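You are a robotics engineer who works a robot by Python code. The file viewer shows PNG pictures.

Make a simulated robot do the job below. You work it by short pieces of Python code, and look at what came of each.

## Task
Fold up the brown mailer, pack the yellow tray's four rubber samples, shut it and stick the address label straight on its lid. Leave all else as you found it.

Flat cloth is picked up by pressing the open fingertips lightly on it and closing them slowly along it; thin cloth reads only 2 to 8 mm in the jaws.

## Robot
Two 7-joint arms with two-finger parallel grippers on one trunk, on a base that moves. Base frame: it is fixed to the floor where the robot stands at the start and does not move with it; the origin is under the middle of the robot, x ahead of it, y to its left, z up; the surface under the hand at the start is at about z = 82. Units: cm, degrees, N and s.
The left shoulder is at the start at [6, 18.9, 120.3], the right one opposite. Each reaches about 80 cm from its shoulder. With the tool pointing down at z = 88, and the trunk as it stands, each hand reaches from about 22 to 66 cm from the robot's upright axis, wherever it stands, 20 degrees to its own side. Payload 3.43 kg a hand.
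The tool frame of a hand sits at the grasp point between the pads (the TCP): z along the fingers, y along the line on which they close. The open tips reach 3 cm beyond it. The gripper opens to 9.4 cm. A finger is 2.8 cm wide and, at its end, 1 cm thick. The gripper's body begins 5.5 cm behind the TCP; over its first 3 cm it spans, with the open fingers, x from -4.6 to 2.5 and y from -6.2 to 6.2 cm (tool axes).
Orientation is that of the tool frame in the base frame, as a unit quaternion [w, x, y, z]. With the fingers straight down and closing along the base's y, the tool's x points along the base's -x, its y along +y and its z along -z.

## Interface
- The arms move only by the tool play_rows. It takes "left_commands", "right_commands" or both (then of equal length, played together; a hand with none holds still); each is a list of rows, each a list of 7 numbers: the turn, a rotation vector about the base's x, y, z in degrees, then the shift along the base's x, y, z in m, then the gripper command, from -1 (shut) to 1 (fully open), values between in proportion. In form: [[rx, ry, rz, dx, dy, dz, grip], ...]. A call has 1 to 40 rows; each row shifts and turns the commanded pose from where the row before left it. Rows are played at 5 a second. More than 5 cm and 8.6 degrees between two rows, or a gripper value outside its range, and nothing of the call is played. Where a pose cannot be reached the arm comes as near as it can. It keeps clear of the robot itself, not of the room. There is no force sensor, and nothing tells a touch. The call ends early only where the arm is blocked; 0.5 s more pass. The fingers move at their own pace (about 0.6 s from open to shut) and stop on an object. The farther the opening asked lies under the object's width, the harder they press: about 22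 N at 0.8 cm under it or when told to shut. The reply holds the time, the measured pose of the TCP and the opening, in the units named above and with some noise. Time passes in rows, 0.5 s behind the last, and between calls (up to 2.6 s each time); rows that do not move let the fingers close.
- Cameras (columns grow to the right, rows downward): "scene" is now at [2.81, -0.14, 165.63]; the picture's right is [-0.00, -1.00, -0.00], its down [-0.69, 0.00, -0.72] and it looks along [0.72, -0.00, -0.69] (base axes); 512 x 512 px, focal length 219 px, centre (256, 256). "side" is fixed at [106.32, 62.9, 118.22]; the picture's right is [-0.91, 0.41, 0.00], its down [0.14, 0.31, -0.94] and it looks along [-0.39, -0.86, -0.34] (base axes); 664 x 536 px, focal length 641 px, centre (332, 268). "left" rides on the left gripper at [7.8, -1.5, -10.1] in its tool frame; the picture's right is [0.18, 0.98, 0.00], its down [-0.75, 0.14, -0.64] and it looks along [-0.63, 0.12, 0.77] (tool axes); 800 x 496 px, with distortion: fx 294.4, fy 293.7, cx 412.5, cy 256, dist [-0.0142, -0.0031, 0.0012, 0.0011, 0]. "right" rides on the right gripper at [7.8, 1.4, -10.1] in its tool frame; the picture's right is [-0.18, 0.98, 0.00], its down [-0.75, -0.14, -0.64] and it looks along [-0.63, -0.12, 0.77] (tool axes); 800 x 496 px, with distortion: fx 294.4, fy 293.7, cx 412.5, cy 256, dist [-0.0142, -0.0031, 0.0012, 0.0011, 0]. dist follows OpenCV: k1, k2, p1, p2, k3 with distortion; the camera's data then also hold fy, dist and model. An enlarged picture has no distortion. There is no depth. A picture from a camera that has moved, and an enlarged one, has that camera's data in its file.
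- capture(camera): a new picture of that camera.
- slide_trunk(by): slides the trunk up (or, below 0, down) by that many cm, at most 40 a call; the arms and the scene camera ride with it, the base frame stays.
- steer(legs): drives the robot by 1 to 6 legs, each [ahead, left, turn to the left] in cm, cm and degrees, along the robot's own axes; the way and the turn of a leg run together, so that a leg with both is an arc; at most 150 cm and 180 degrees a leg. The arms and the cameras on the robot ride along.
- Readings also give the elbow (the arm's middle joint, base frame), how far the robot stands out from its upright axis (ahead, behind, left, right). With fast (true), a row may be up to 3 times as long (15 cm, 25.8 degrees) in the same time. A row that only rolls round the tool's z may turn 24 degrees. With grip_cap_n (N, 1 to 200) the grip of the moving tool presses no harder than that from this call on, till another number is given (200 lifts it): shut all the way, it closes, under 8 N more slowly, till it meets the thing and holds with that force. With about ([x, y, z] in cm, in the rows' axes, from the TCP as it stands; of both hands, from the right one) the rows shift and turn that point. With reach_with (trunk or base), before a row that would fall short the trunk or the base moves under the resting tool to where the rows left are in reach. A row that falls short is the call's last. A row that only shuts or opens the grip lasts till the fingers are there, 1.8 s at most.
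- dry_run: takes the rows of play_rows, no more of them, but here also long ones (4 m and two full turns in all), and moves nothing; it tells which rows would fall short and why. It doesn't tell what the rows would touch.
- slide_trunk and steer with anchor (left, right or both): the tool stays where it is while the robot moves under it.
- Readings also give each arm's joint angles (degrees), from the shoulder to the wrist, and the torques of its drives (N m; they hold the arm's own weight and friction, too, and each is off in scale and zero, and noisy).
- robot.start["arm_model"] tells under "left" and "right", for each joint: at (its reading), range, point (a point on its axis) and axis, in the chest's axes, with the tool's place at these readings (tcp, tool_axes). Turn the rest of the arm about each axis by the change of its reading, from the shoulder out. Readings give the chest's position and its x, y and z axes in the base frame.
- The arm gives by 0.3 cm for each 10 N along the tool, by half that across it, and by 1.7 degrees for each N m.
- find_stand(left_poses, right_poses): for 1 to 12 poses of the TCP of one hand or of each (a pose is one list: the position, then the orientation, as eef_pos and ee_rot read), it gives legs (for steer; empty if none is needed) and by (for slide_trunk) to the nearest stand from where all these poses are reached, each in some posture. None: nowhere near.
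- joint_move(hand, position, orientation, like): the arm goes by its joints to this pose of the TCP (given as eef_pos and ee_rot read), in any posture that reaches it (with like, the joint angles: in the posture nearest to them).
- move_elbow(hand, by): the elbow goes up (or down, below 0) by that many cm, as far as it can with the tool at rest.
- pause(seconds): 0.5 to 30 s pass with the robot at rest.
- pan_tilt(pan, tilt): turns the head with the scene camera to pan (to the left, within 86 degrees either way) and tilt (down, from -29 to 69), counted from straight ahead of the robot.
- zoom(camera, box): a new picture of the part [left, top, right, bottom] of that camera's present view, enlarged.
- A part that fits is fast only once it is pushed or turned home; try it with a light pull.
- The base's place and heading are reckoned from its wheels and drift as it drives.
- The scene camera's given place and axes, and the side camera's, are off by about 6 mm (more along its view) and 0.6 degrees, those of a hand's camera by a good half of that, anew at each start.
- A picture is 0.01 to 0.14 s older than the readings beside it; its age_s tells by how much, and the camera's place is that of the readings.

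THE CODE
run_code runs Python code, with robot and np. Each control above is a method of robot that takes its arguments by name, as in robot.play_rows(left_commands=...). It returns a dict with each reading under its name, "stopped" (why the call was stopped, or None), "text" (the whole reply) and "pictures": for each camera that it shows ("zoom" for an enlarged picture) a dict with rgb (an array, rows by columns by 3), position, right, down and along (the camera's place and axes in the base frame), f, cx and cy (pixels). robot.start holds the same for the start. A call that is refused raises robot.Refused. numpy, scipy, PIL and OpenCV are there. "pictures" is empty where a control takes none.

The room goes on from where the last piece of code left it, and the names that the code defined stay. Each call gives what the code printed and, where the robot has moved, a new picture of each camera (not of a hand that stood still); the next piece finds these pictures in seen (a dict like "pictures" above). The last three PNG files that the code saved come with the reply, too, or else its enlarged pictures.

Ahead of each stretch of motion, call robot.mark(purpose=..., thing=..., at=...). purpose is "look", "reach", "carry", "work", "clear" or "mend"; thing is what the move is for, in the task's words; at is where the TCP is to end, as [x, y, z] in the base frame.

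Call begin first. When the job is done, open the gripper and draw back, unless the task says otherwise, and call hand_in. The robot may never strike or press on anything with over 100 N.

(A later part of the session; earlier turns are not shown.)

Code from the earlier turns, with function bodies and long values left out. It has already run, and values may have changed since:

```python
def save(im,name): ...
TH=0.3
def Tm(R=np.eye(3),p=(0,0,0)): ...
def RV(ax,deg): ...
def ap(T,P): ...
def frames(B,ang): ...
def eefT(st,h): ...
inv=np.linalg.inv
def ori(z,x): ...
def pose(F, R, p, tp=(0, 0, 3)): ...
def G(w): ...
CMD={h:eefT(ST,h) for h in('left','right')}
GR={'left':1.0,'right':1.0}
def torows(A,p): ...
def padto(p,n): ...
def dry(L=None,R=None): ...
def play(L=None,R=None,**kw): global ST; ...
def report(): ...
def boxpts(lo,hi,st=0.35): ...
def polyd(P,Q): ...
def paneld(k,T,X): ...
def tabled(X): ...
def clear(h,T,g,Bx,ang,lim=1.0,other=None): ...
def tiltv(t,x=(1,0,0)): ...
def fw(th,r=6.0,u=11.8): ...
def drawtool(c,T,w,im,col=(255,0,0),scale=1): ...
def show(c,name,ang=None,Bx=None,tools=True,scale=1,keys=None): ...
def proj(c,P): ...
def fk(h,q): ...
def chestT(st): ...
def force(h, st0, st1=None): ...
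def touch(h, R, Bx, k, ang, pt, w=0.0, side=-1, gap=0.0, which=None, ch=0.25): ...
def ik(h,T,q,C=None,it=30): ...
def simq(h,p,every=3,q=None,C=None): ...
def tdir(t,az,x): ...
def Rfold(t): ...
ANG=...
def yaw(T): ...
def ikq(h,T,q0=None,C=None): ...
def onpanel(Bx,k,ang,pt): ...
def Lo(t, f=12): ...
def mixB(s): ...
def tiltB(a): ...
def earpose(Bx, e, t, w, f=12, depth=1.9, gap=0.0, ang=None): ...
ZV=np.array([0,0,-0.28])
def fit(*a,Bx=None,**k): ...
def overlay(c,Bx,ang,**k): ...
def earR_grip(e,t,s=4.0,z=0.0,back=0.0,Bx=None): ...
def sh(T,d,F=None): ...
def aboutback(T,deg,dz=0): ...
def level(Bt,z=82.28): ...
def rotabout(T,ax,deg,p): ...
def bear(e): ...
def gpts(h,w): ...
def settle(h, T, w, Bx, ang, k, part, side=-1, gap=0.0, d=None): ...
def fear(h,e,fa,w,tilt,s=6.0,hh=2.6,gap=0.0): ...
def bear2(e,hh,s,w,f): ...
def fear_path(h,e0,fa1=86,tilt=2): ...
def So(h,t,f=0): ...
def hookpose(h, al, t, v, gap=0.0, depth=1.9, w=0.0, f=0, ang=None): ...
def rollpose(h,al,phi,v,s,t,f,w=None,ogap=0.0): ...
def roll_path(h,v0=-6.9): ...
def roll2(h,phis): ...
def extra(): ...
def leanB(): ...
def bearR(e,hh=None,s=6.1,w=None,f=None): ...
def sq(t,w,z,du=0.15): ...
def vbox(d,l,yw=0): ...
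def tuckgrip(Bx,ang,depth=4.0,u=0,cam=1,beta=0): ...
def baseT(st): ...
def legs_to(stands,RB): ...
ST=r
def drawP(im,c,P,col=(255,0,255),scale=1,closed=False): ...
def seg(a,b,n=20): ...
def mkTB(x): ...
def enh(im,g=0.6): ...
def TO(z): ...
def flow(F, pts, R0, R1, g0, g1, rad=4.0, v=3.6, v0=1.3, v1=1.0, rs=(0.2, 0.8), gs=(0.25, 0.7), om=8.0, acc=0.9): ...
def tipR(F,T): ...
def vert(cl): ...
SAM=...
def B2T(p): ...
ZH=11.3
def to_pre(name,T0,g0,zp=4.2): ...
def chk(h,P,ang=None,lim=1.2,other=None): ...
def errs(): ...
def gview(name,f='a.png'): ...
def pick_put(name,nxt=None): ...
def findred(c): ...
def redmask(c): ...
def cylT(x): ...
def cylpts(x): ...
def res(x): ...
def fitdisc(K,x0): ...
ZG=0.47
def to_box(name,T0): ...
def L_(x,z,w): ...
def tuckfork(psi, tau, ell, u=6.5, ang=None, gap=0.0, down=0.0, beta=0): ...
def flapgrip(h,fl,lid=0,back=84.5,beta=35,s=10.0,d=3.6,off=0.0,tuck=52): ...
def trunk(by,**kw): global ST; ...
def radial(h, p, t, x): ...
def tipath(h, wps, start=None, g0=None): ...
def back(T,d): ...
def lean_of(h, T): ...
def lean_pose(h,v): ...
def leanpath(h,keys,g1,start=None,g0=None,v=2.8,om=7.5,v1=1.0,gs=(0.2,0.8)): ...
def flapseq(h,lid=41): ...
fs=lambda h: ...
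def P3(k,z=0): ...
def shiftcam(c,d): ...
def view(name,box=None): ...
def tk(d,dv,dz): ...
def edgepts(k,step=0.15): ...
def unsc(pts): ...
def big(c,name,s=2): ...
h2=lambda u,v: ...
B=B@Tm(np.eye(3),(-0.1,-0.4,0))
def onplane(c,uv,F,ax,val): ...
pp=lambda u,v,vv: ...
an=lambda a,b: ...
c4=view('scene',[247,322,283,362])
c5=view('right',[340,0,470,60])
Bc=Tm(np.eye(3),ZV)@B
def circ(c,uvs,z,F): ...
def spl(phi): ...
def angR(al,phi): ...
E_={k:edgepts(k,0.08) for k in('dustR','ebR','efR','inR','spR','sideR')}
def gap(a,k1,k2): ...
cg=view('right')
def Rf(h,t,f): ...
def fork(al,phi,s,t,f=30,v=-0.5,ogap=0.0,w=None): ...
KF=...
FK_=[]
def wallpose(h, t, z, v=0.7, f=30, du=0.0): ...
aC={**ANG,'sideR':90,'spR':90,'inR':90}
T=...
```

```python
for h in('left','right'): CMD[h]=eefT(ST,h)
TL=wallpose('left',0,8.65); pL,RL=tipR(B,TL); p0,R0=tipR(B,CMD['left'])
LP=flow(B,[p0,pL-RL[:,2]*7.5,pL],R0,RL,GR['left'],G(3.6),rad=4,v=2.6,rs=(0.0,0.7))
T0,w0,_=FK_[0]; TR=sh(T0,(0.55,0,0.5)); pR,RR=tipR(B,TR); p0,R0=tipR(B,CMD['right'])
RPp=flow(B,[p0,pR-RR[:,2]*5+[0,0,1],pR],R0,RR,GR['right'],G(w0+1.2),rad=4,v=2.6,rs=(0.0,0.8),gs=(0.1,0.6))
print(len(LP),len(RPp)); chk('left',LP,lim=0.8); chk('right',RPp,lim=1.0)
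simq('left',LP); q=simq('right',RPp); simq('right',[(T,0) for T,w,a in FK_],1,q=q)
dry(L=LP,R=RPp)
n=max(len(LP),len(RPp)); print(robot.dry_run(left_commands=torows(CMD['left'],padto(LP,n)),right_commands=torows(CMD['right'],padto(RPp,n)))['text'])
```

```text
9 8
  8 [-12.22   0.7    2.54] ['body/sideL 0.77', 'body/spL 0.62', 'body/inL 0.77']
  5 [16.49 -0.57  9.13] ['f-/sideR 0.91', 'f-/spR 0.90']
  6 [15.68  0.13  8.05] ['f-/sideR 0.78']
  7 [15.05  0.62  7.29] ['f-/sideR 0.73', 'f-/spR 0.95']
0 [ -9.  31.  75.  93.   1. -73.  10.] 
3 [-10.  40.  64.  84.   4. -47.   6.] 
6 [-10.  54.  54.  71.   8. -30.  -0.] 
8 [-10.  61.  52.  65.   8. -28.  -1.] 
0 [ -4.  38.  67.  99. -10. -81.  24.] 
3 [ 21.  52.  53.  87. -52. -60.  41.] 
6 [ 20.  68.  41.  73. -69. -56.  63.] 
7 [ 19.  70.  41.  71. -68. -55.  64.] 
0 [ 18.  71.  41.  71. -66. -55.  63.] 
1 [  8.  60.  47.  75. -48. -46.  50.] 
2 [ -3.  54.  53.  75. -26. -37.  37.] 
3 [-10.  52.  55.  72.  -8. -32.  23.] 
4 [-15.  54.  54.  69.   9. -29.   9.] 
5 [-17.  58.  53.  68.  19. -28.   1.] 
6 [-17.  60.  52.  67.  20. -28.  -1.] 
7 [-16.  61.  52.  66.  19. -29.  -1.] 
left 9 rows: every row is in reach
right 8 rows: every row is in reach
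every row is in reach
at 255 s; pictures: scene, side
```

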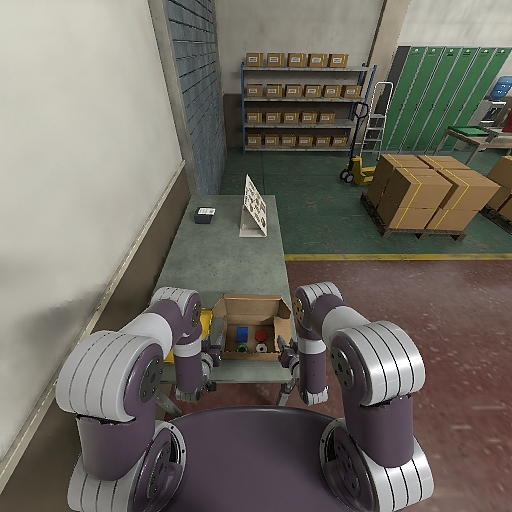

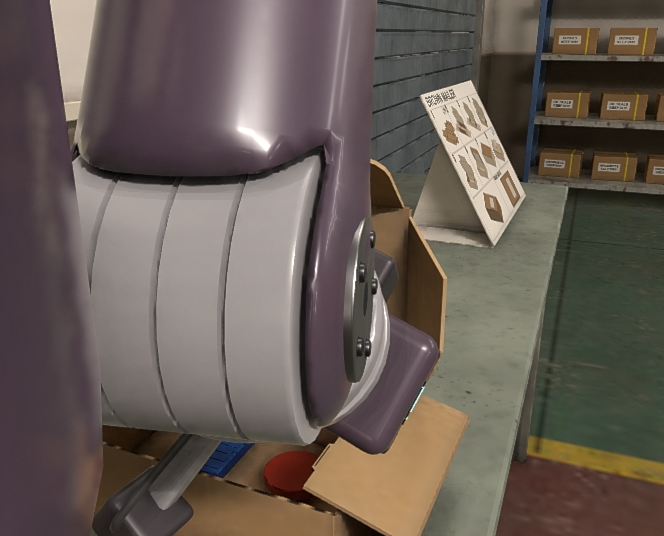

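```python
robot.mark(purpose='mend',thing='right side wall of the brown mailer',at=[float(x) for x in TR[:3,3]])
play(L=LP,R=RPp); extra(); errs()
cl=view('left'); cr=view('right'); cs=view('scene',[205,287,300,368])
save(show(cl,None,scale=1.5),'b_left.png'); save(show(cr,None,scale=1.5),'b_right.png'); save(show(cs,None,scale=2),'b_scene.png')
```

```text
left tip(box) [-12.15   0.65   2.37] err [-0.02  0.1  -0.17] 0.3 deg w 3.59 q [-10.4, 61.1, 51.7, 65.2, 8.8, -28.3, -1.0] tau [0.68, -12.98, -6.84, -1.8, 0.34, -0.55, 0.03]
right tip(box) [15.37  0.8   6.96] err [-0.35  0.15 -0.34] 0.5 deg w 6.92 q [19.7, 70.4, 40.5, 71.1, -67.9, -55.8, 63.6] tau [0.26, -13.26, -6.04, -1.53, -0.08, -1.1, 0.11]
t 257.8 chest [128.46, 49.41, 133.49]
left err(box) [ 0.09 -0.05 -0.17] rot(box) [-0.04  0.25 -0.03]
right err(box) [ 0.34  0.17 -0.34] rot(box) [ 0.12  0.5  -0.2 ]
at 258 s; pictures: scene, right, left, side, b_left.png, b_right.png, b_scene.png
```

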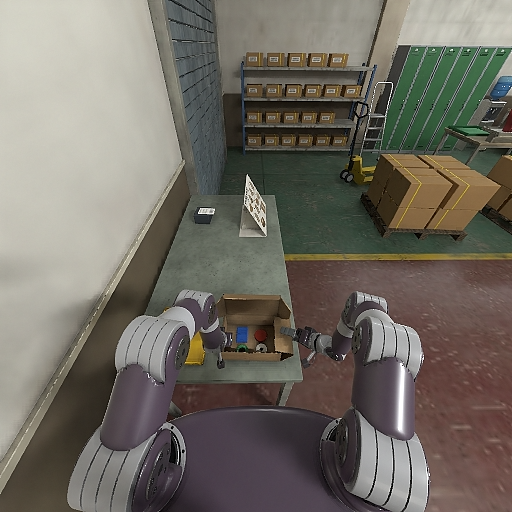

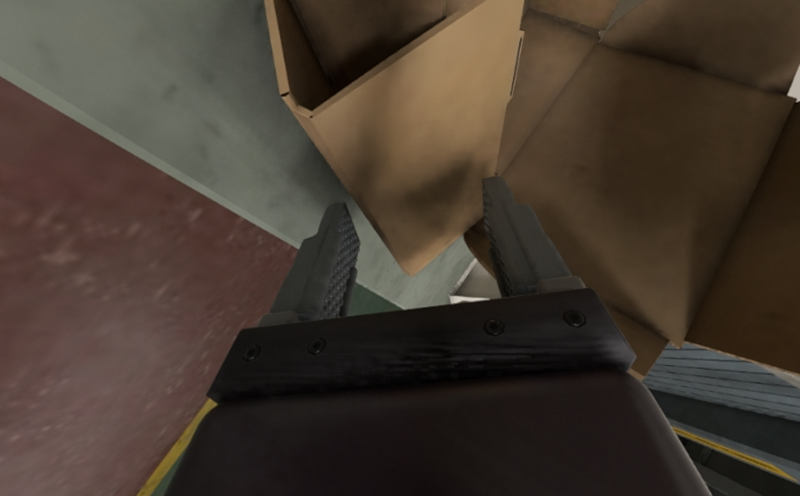

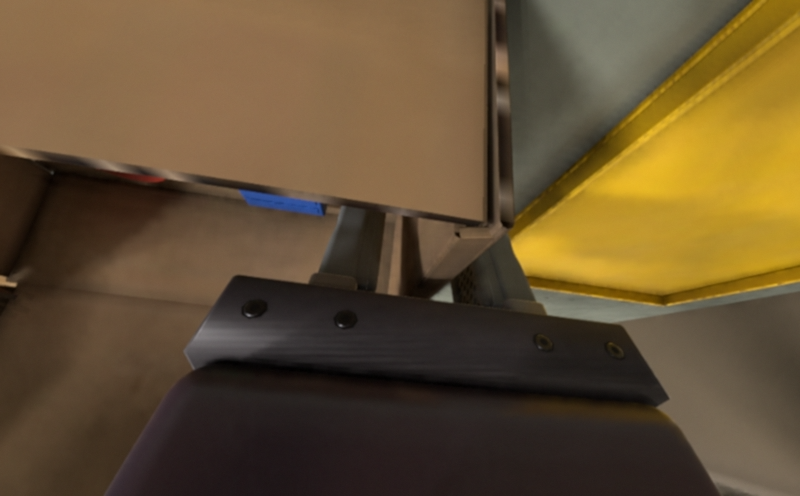

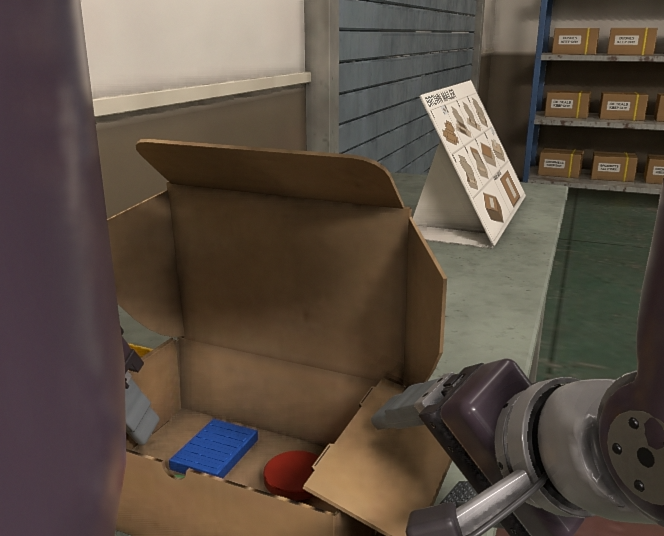

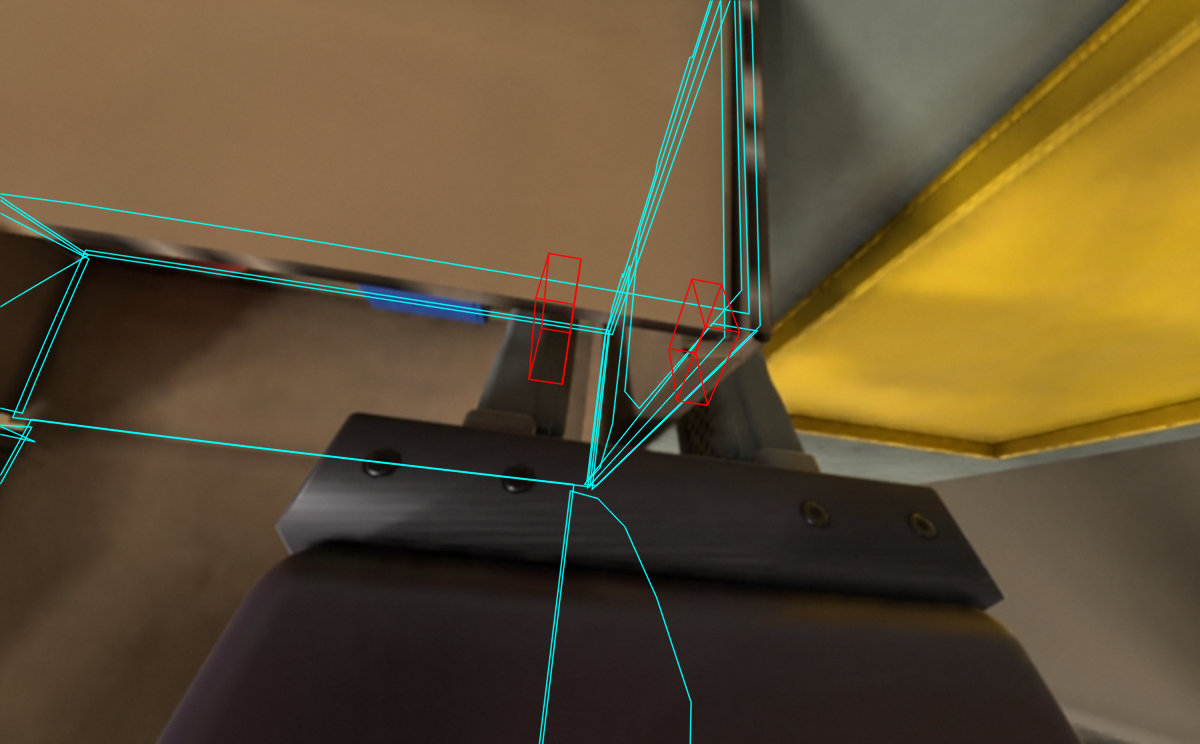

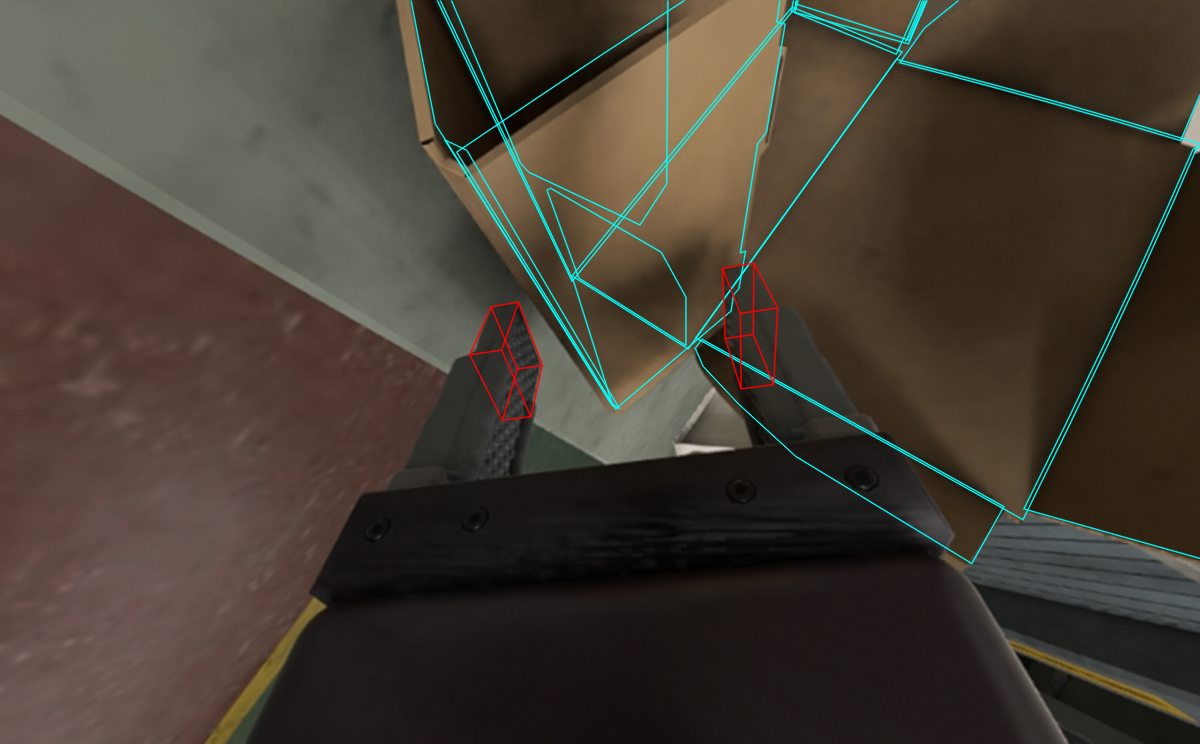

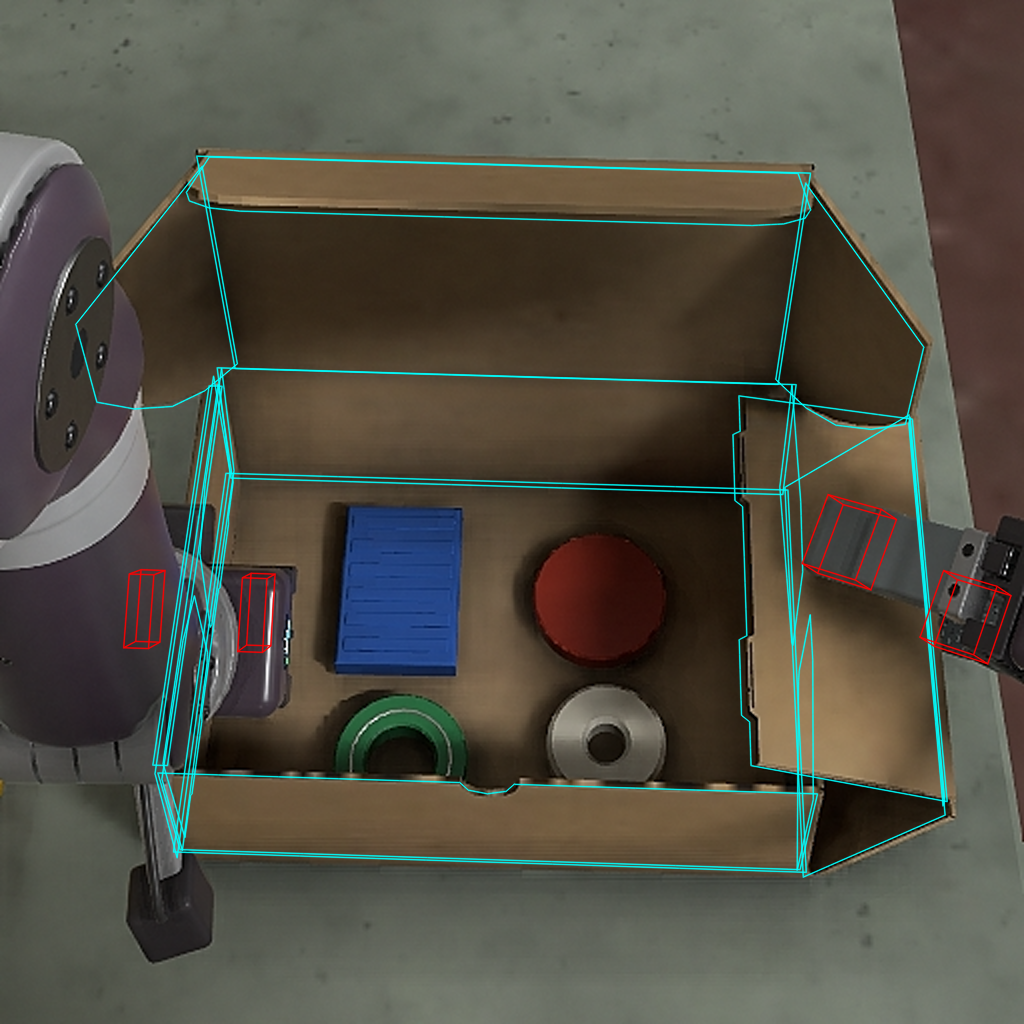

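```python
for h in('left','right'): CMD[h]=eefT(ST,h)
c1=view('left',[420,190,550,270]); big(c1,'d_left.png')
c2=view('right',[240,60,370,140]); big(c2,'d_right.png')
c3=view('side',[100,330,400,536]); big(c3,'d_side.png')
```

```text
at 258 s; pictures: d_left.png, d_right.png, d_side.png
```

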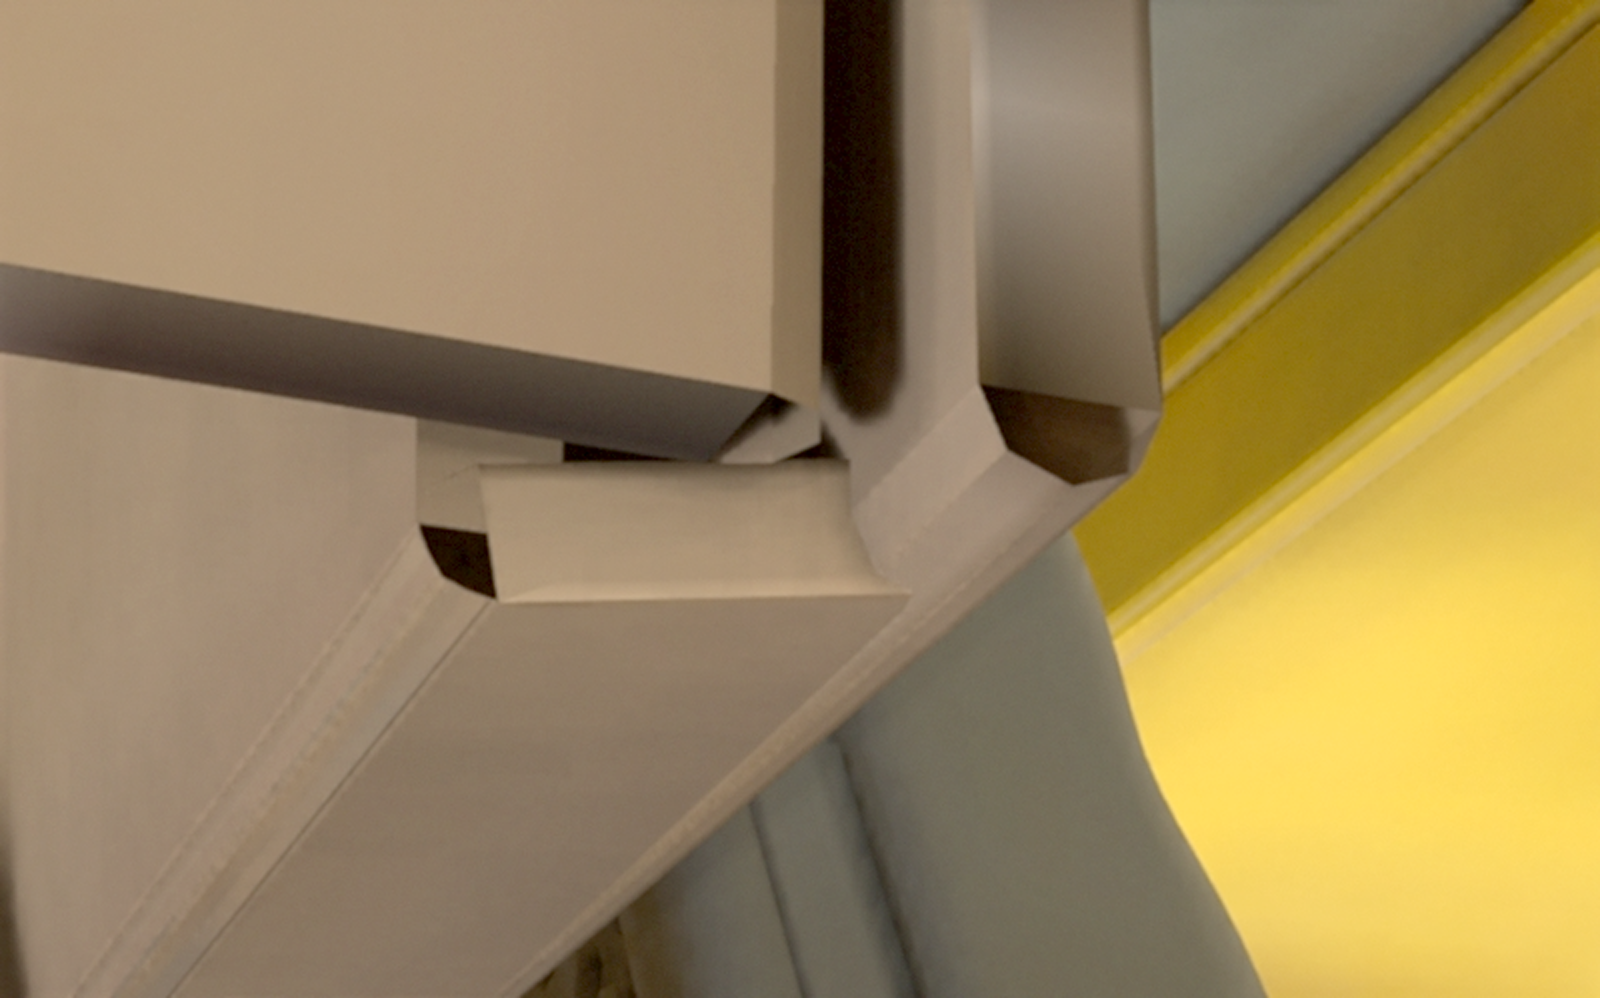

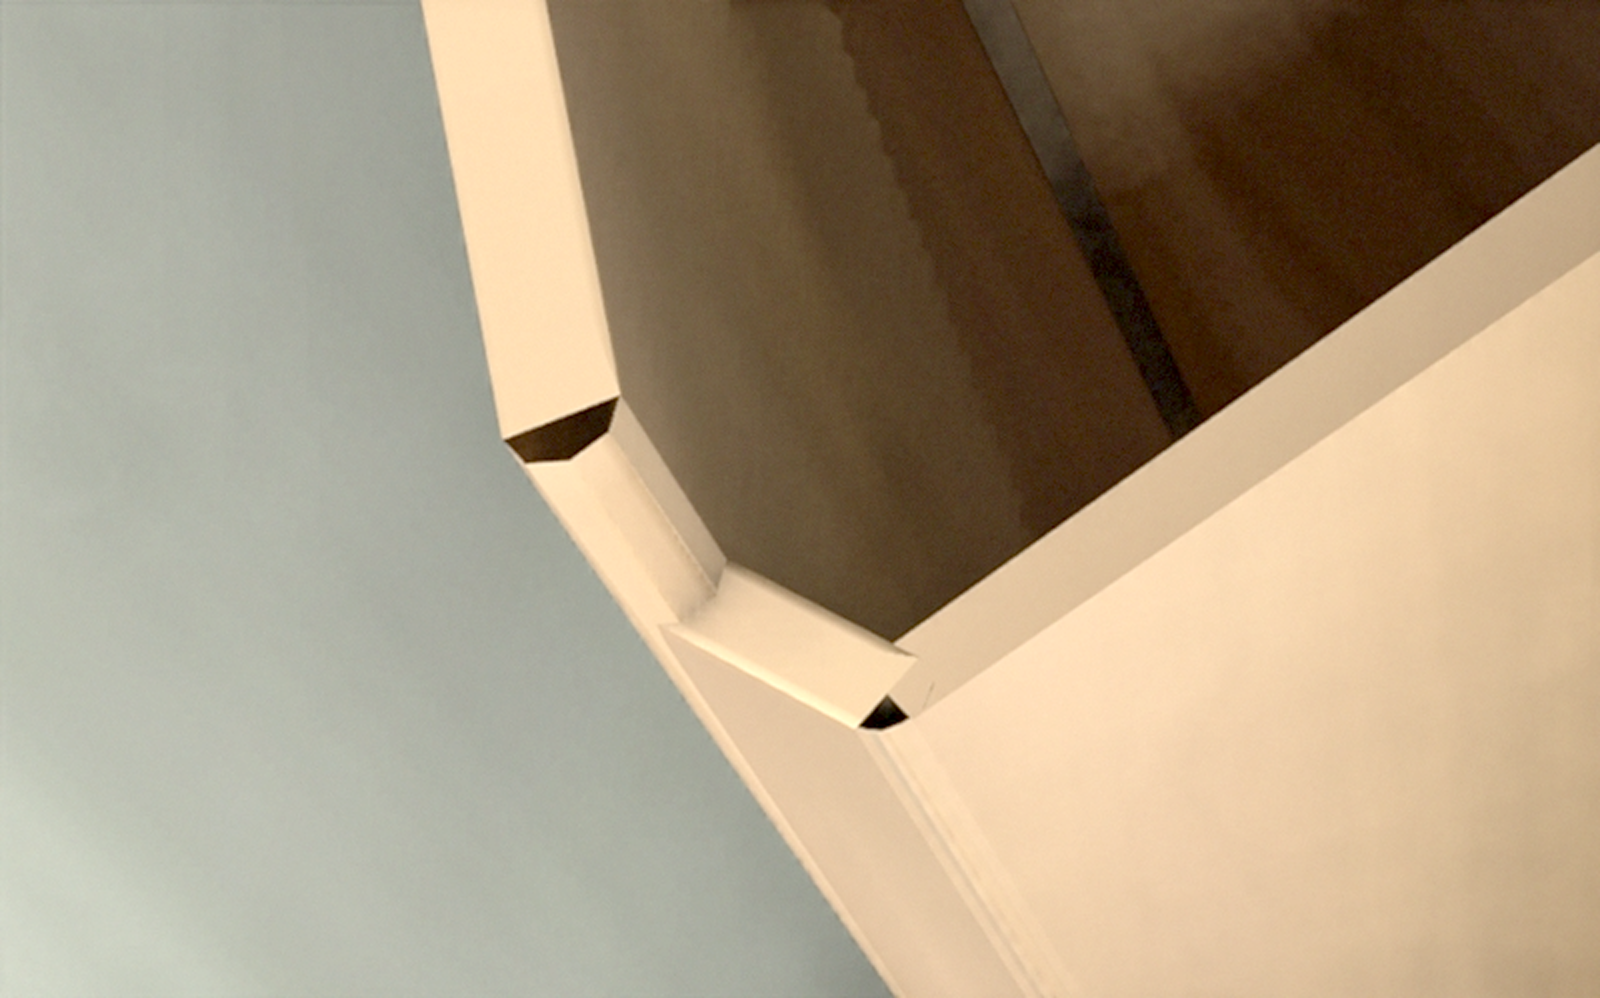

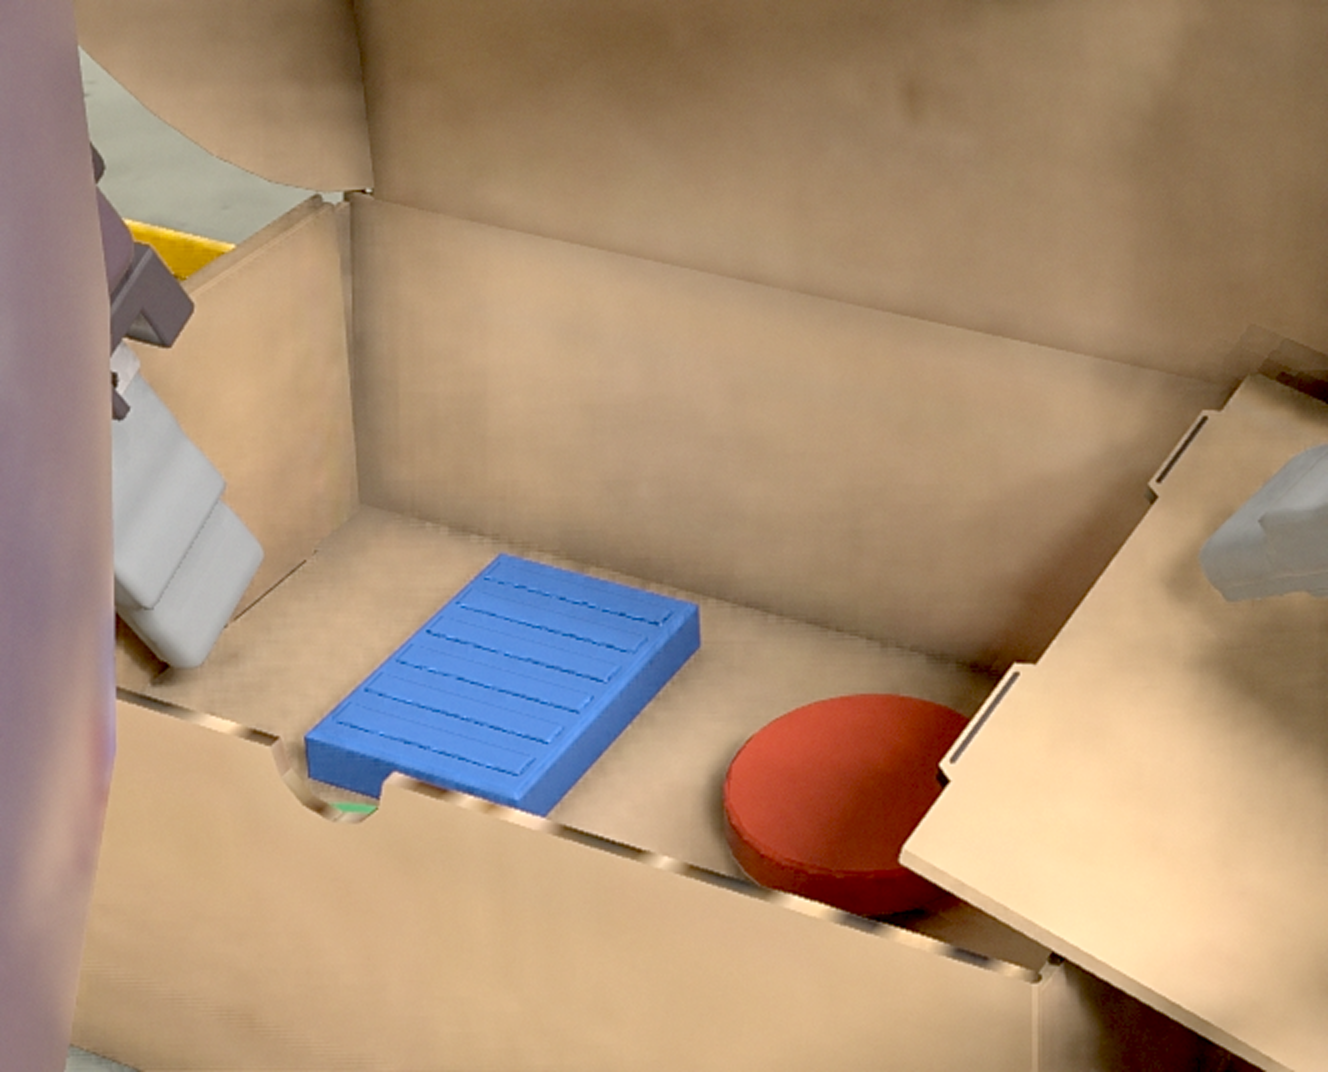

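```python
q1=lambda u,v,vv:onplane(c1,np.array([u,v])/2,B,1,vv); q2=lambda u,v,vv:onplane(c2,np.array([u,v])/2,B,1,vv)
for dv in(0,0.2):
    a,b=q1(497,601,-7.94+dv),q1(908,595,-7.94+dv); print('L spine top',a,b,an(b,a),'side top',q1(1070,400,-8.32+dv),'thick',np.linalg.norm(q1(980,386,-8.32+dv)-q1(1160,412,-8.32+dv)),'inner face',q1(416,480,-7.94+dv),'outer',q1(1160,400,-8.32+dv),'front edge',an(q1(770,393,-8.5),q1(0,263,-8.5)))
    print('R side top',q2(562,418,-8.32+dv),'in hinge',q2(890,695,-7.94+dv),'spine',an(q2(668,626,-7.94+dv),q2(860,726,-7.94+dv)),'side',an(q2(485,0,-8.32+dv),q2(562,418,-8.32+dv)),'inner',an(q2(912,716,-7.94+dv),q2(1600,252,-7.85+dv)))
F=frames(B,ANG); print('model R',ap(inv(B)@F['sideR'],[20.52,-8.32,-0.15]),ap(inv(B)@F['inR'],[21.07,-7.94,-0.15]))
tabL0=view('side',[125,410,215,490]); big(tabL0,'d_side.png')
```

```text
L spine top [-11.71  -7.94   7.91] [-12.3   -7.94   7.8 ] 10.111861436340833 side top [-12.35  -8.32   7.68] thick 0.24766462860490066 inner face [-11.59  -7.94   7.75] outer [-12.48  -8.32   7.66] front edge -0.3246470057047205
R side top [17.46 -8.32  6.23] in hinge [17.47 -7.94  6.91] spine 90.73043663935788 side 53.09388475597667 inner 165.4044346625978
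L spine top [-11.77  -7.74   7.81] [-12.39  -7.74   7.7 ] 10.111861436340886 side top [-12.45  -8.12   7.56] thick 0.26027660590899493 inner face [-11.65  -7.74   7.65] outer [-12.58  -8.12   7.54] front edge -0.3246470057047205
R side top [17.36 -8.12  5.95] in hinge [17.37 -7.74  6.68] spine 90.73043663935768 side 53.09388475597666 inner 165.26862160782485
model R [17.27 -8.32  6.3 ] [17.26 -7.94  6.85]
at 258 s; pictures: d_side.png
```

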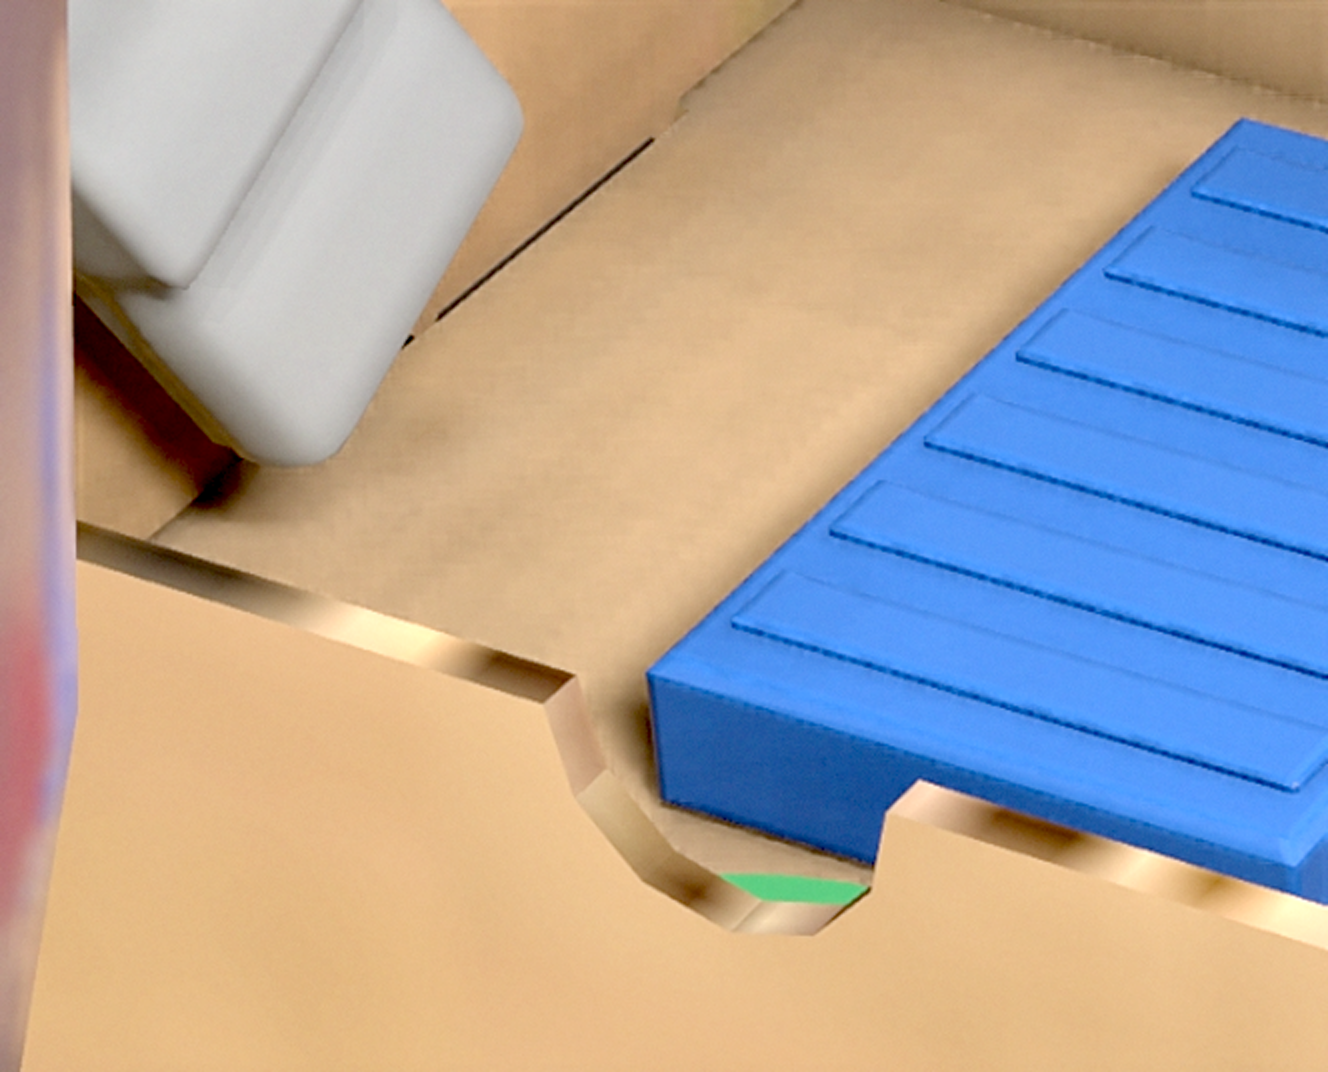

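```python
B=B@Tm(np.eye(3),(0.13,0,0))
KF=[(53.5,111,5.3,48),(66,111,5.3,34),(78,113,5.4,21),(84,120,5.6,12),(88,130,5.9,5),(90,142,6.1,1),(90,153,6.2,0),(90,160,6.2,0)]
FK_=[fork(*k) for k in KF]; bias=[0,0,0,0.05,0.15,0.25,0.25,0.25]
wp=[(sh(T,(-b,0,-0.08)),G(w),1.0,5.5) for (T,w,a),b in zip(FK_,bias)]
wp[0]=(wp[0][0],wp[0][1],0.35,5)
RP=tipath('right',wp); LP=[(CMD['left'],-1)]*len(RP)
print(len(RP)); print(robot.dry_run(left_commands=torows(CMD['left'],LP),right_commands=torows(CMD['right'],RP))['text'])
st0=ST
robot.mark(purpose='mend',thing='right side wall of the brown mailer',at=[float(x) for x in RP[-1][0][:3,3]])
play(L=LP,R=RP); extra(); errs(); print('force L',force('left',st0))
cr=view('right'); cs=view('scene',[205,287,300,368]); ANG.update(angR(90,160))
save(show(cr,None,scale=1.5),'b_right.png'); big(cs,'b_scene.png')
```

```text
13
every row is in reach
left tip(box) [-12.55   0.59   2.28] err [ 0.23 -0.18 -0.09] 0.3 deg w 1.31 q [-9.9, 60.9, 51.9, 65.3, 7.8, -28.2, -0.3] tau [-1.82, -13.47, -8.87, -2.12, -0.18, -0.39, -0.02]
right tip(box) [10.86  0.3   2.92] err [ 0.21 -0.    0.34] 0.7 deg w 3.41 q [-16.7, 61.0, 48.5, 70.4, 19.5, -29.6, -0.8] tau [-2.44, -12.14, -5.81, -2.63, -0.76, -0.18, 0.05]
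t 260.8 chest [128.56, 49.47, 133.62]
left err(box) [-0.28 -0.07 -0.09] rot(box) [ 0.02 -0.27  0.04]
right err(box) [-0.14 -0.16  0.34] rot(box) [-0.41 -0.45  0.23]
force L [ 5.94  1.07 -0.85]
at 261 s; pictures: scene, right, left, side, b_right.png, b_scene.png
```

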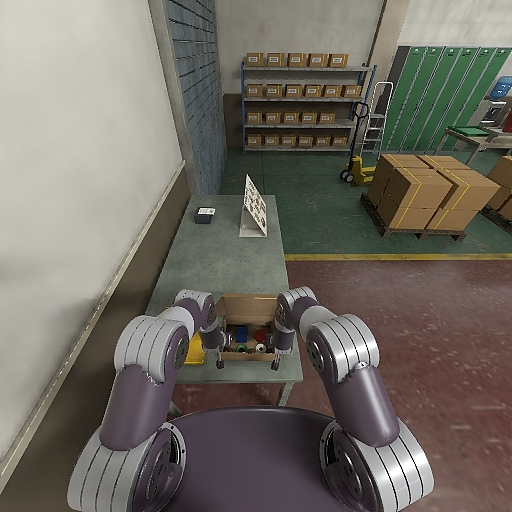

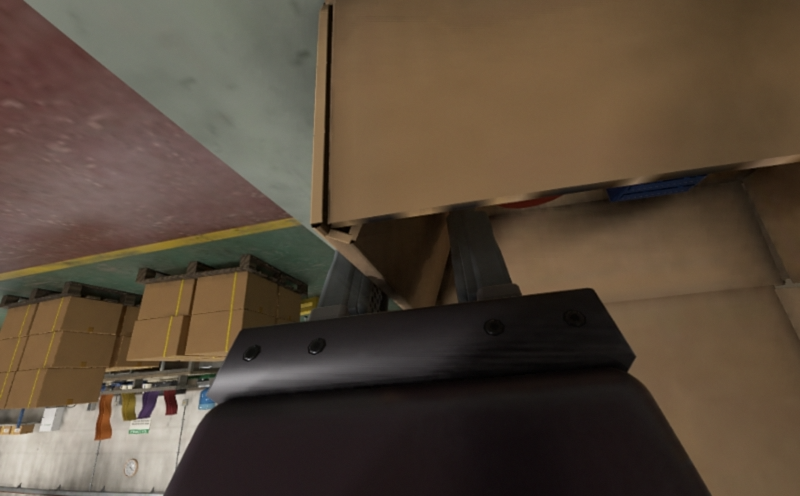

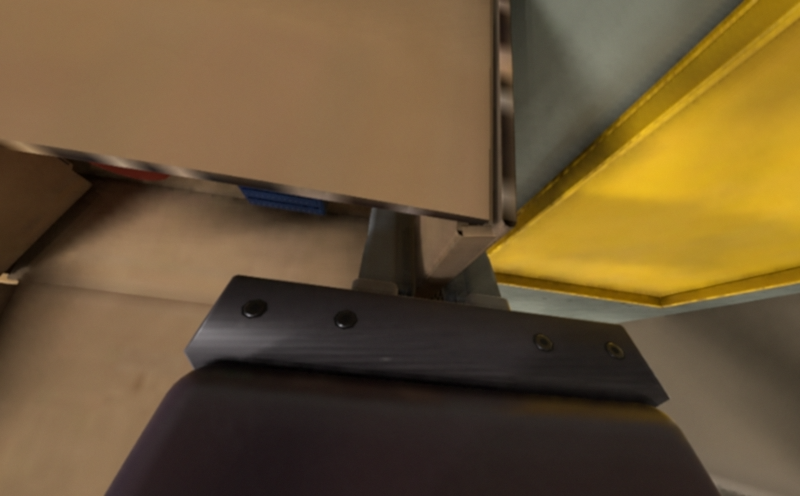

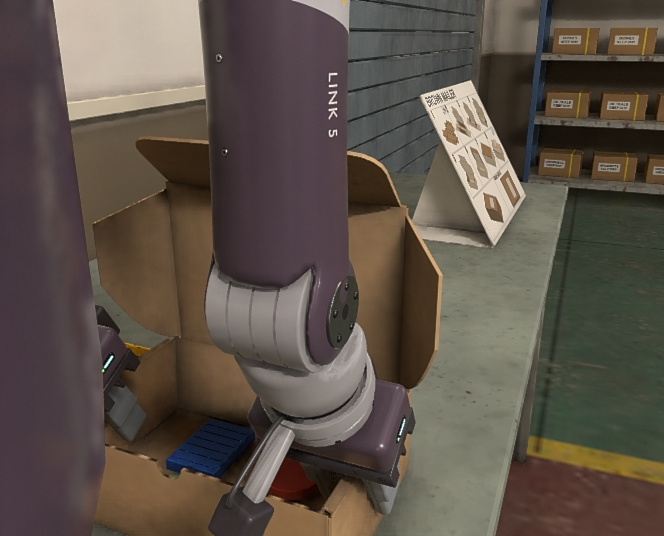

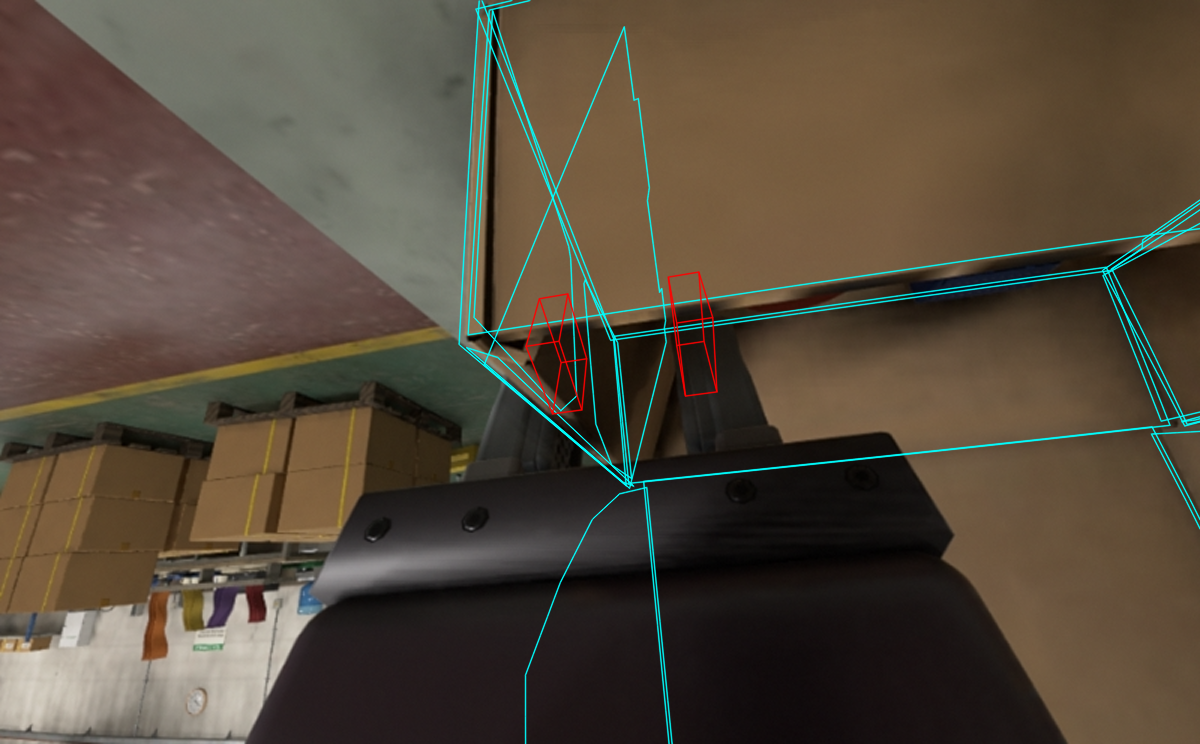

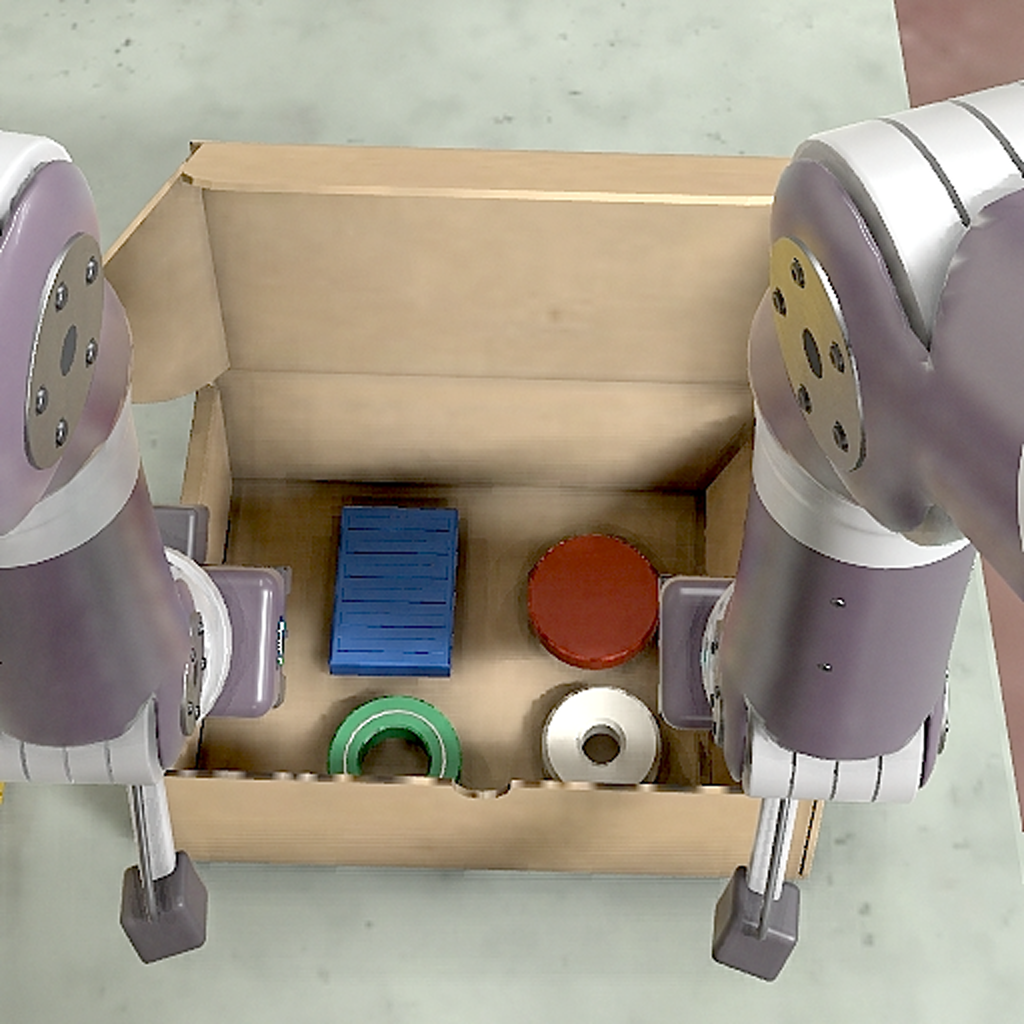

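```python
c2=view('right',[280,190,410,270]); big(c2,'d_right.png')
print(ap(inv(B)@eefT(ST,'right'),[2.5,0,-5.5]),ap(inv(B)@eefT(ST,'left'),[2.5,0,-5.5]))
```

```text
[10.83 -6.07  9.08] [-12.55  -5.83   8.39]
at 261 s; pictures: d_right.png
```

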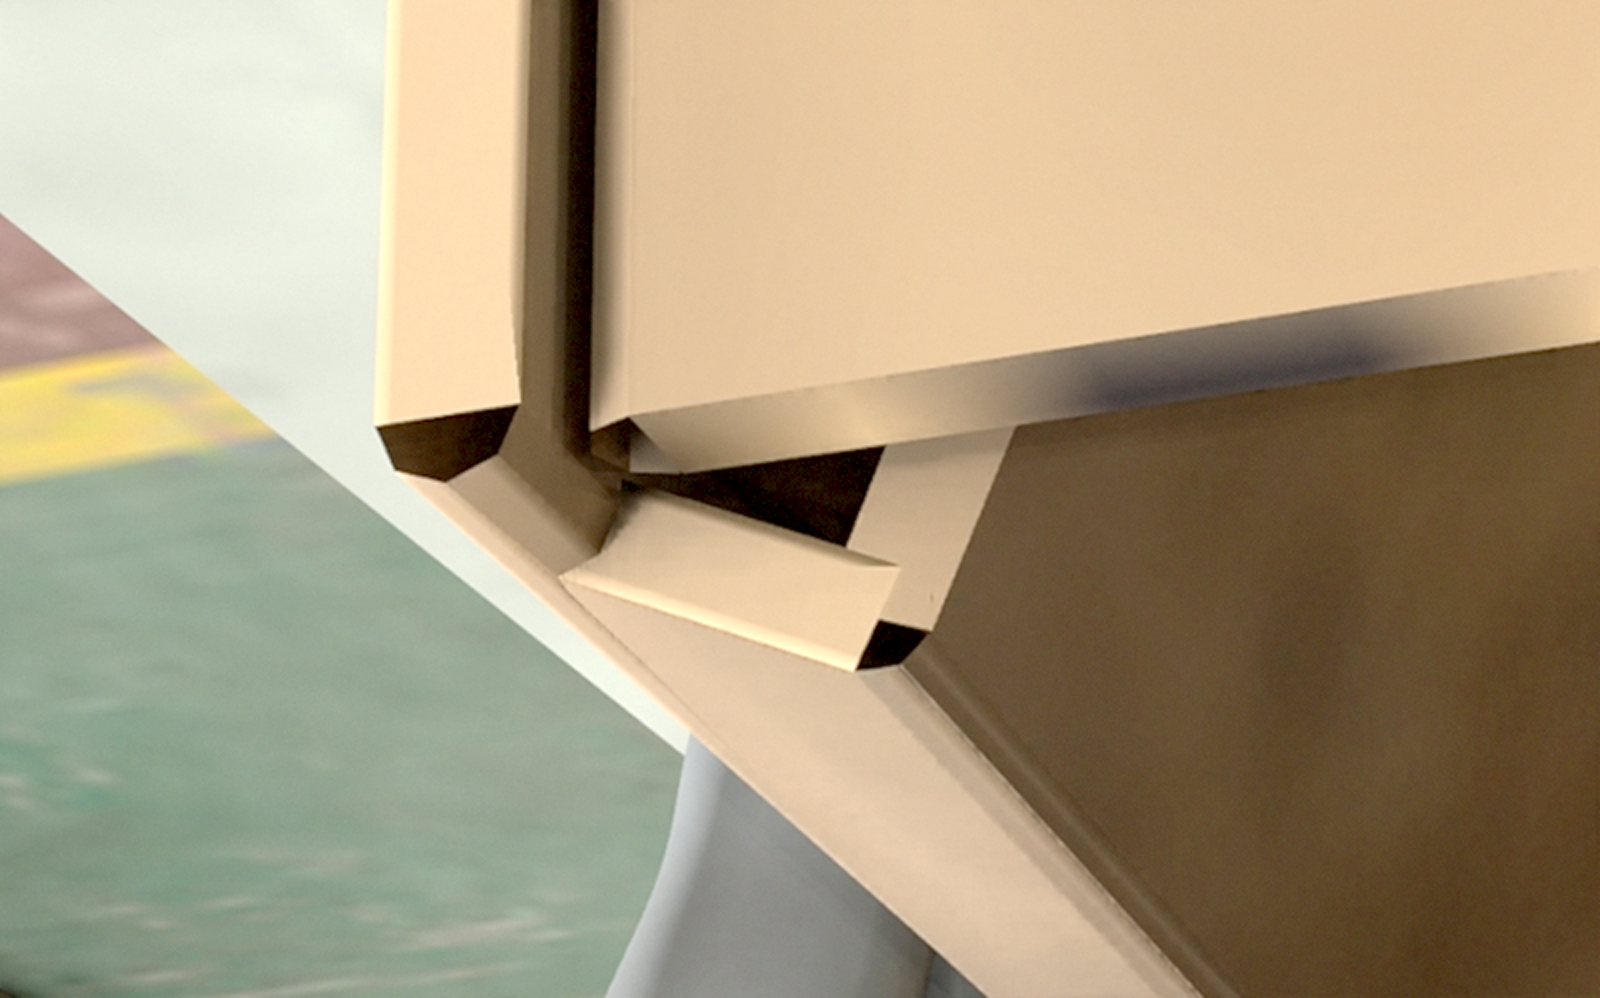

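```python
T=CMD['right']
RP=[(sh(T,(du,0,dz)),g) for du,dz,g in[(0.22,-0.35,G(2.95)),(0.45,-0.55,G(2.5)),(0.7,-0.55,G(1.9)),(0.9,-0.5,G(1.2)),(1.0,-0.45,G(0.4)),(1.02,-0.45,-1)]]
st1=ST
robot.mark(purpose='work',thing='right inner wall of the brown mailer',at=[float(x) for x in RP[-1][0][:3,3]])
play(R=RP); extra(); errs(); print('force L',force('left',st0),'R',force('right',st1))
c2=view('right',[310,190,440,270]); big(c2,'d_right.png'); cs=view('scene',[205,287,300,368]); big(cs,'b_scene.png')
print(ap(inv(B)@eefT(ST,'right'),[2.5,0,-5.5]),ap(inv(B)@eefT(ST,'left'),[2.5,0,-5.5]))
```

```text
left tip(box) [-12.52   0.62   2.28] err [ 0.18 -0.18 -0.09] 0.3 deg w 1.31 q [-10.0, 60.9, 51.9, 65.4, 8.1, -28.3, -0.5] tau [-1.81, -12.98, -7.96, -2.11, -0.07, -0.73, 0.1]
right tip(box) [11.89  0.31  2.26] err [0.2  0.   0.13] 0.6 deg w 1.3 q [-14.9, 61.9, 48.8, 69.6, 17.6, -30.1, -0.4] tau [-1.4, -13.68, -6.8, -2.16, -0.41, -0.91, 0.0]
t 262.2 chest [128.51, 49.43, 133.62]
left err(box) [-0.25 -0.03 -0.09] rot(box) [ 0.02 -0.27  0.04]
right err(box) [-0.13 -0.16  0.13] rot(box) [-0.4  -0.43  0.13]
force L [ 5.37  1.59 -1.88] R [ 3.21 -1.22  7.03]
[11.86 -6.07  8.42] [-12.52  -5.79   8.39]
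at 262 s; pictures: scene, right, side, d_right.png, b_scene.png
```

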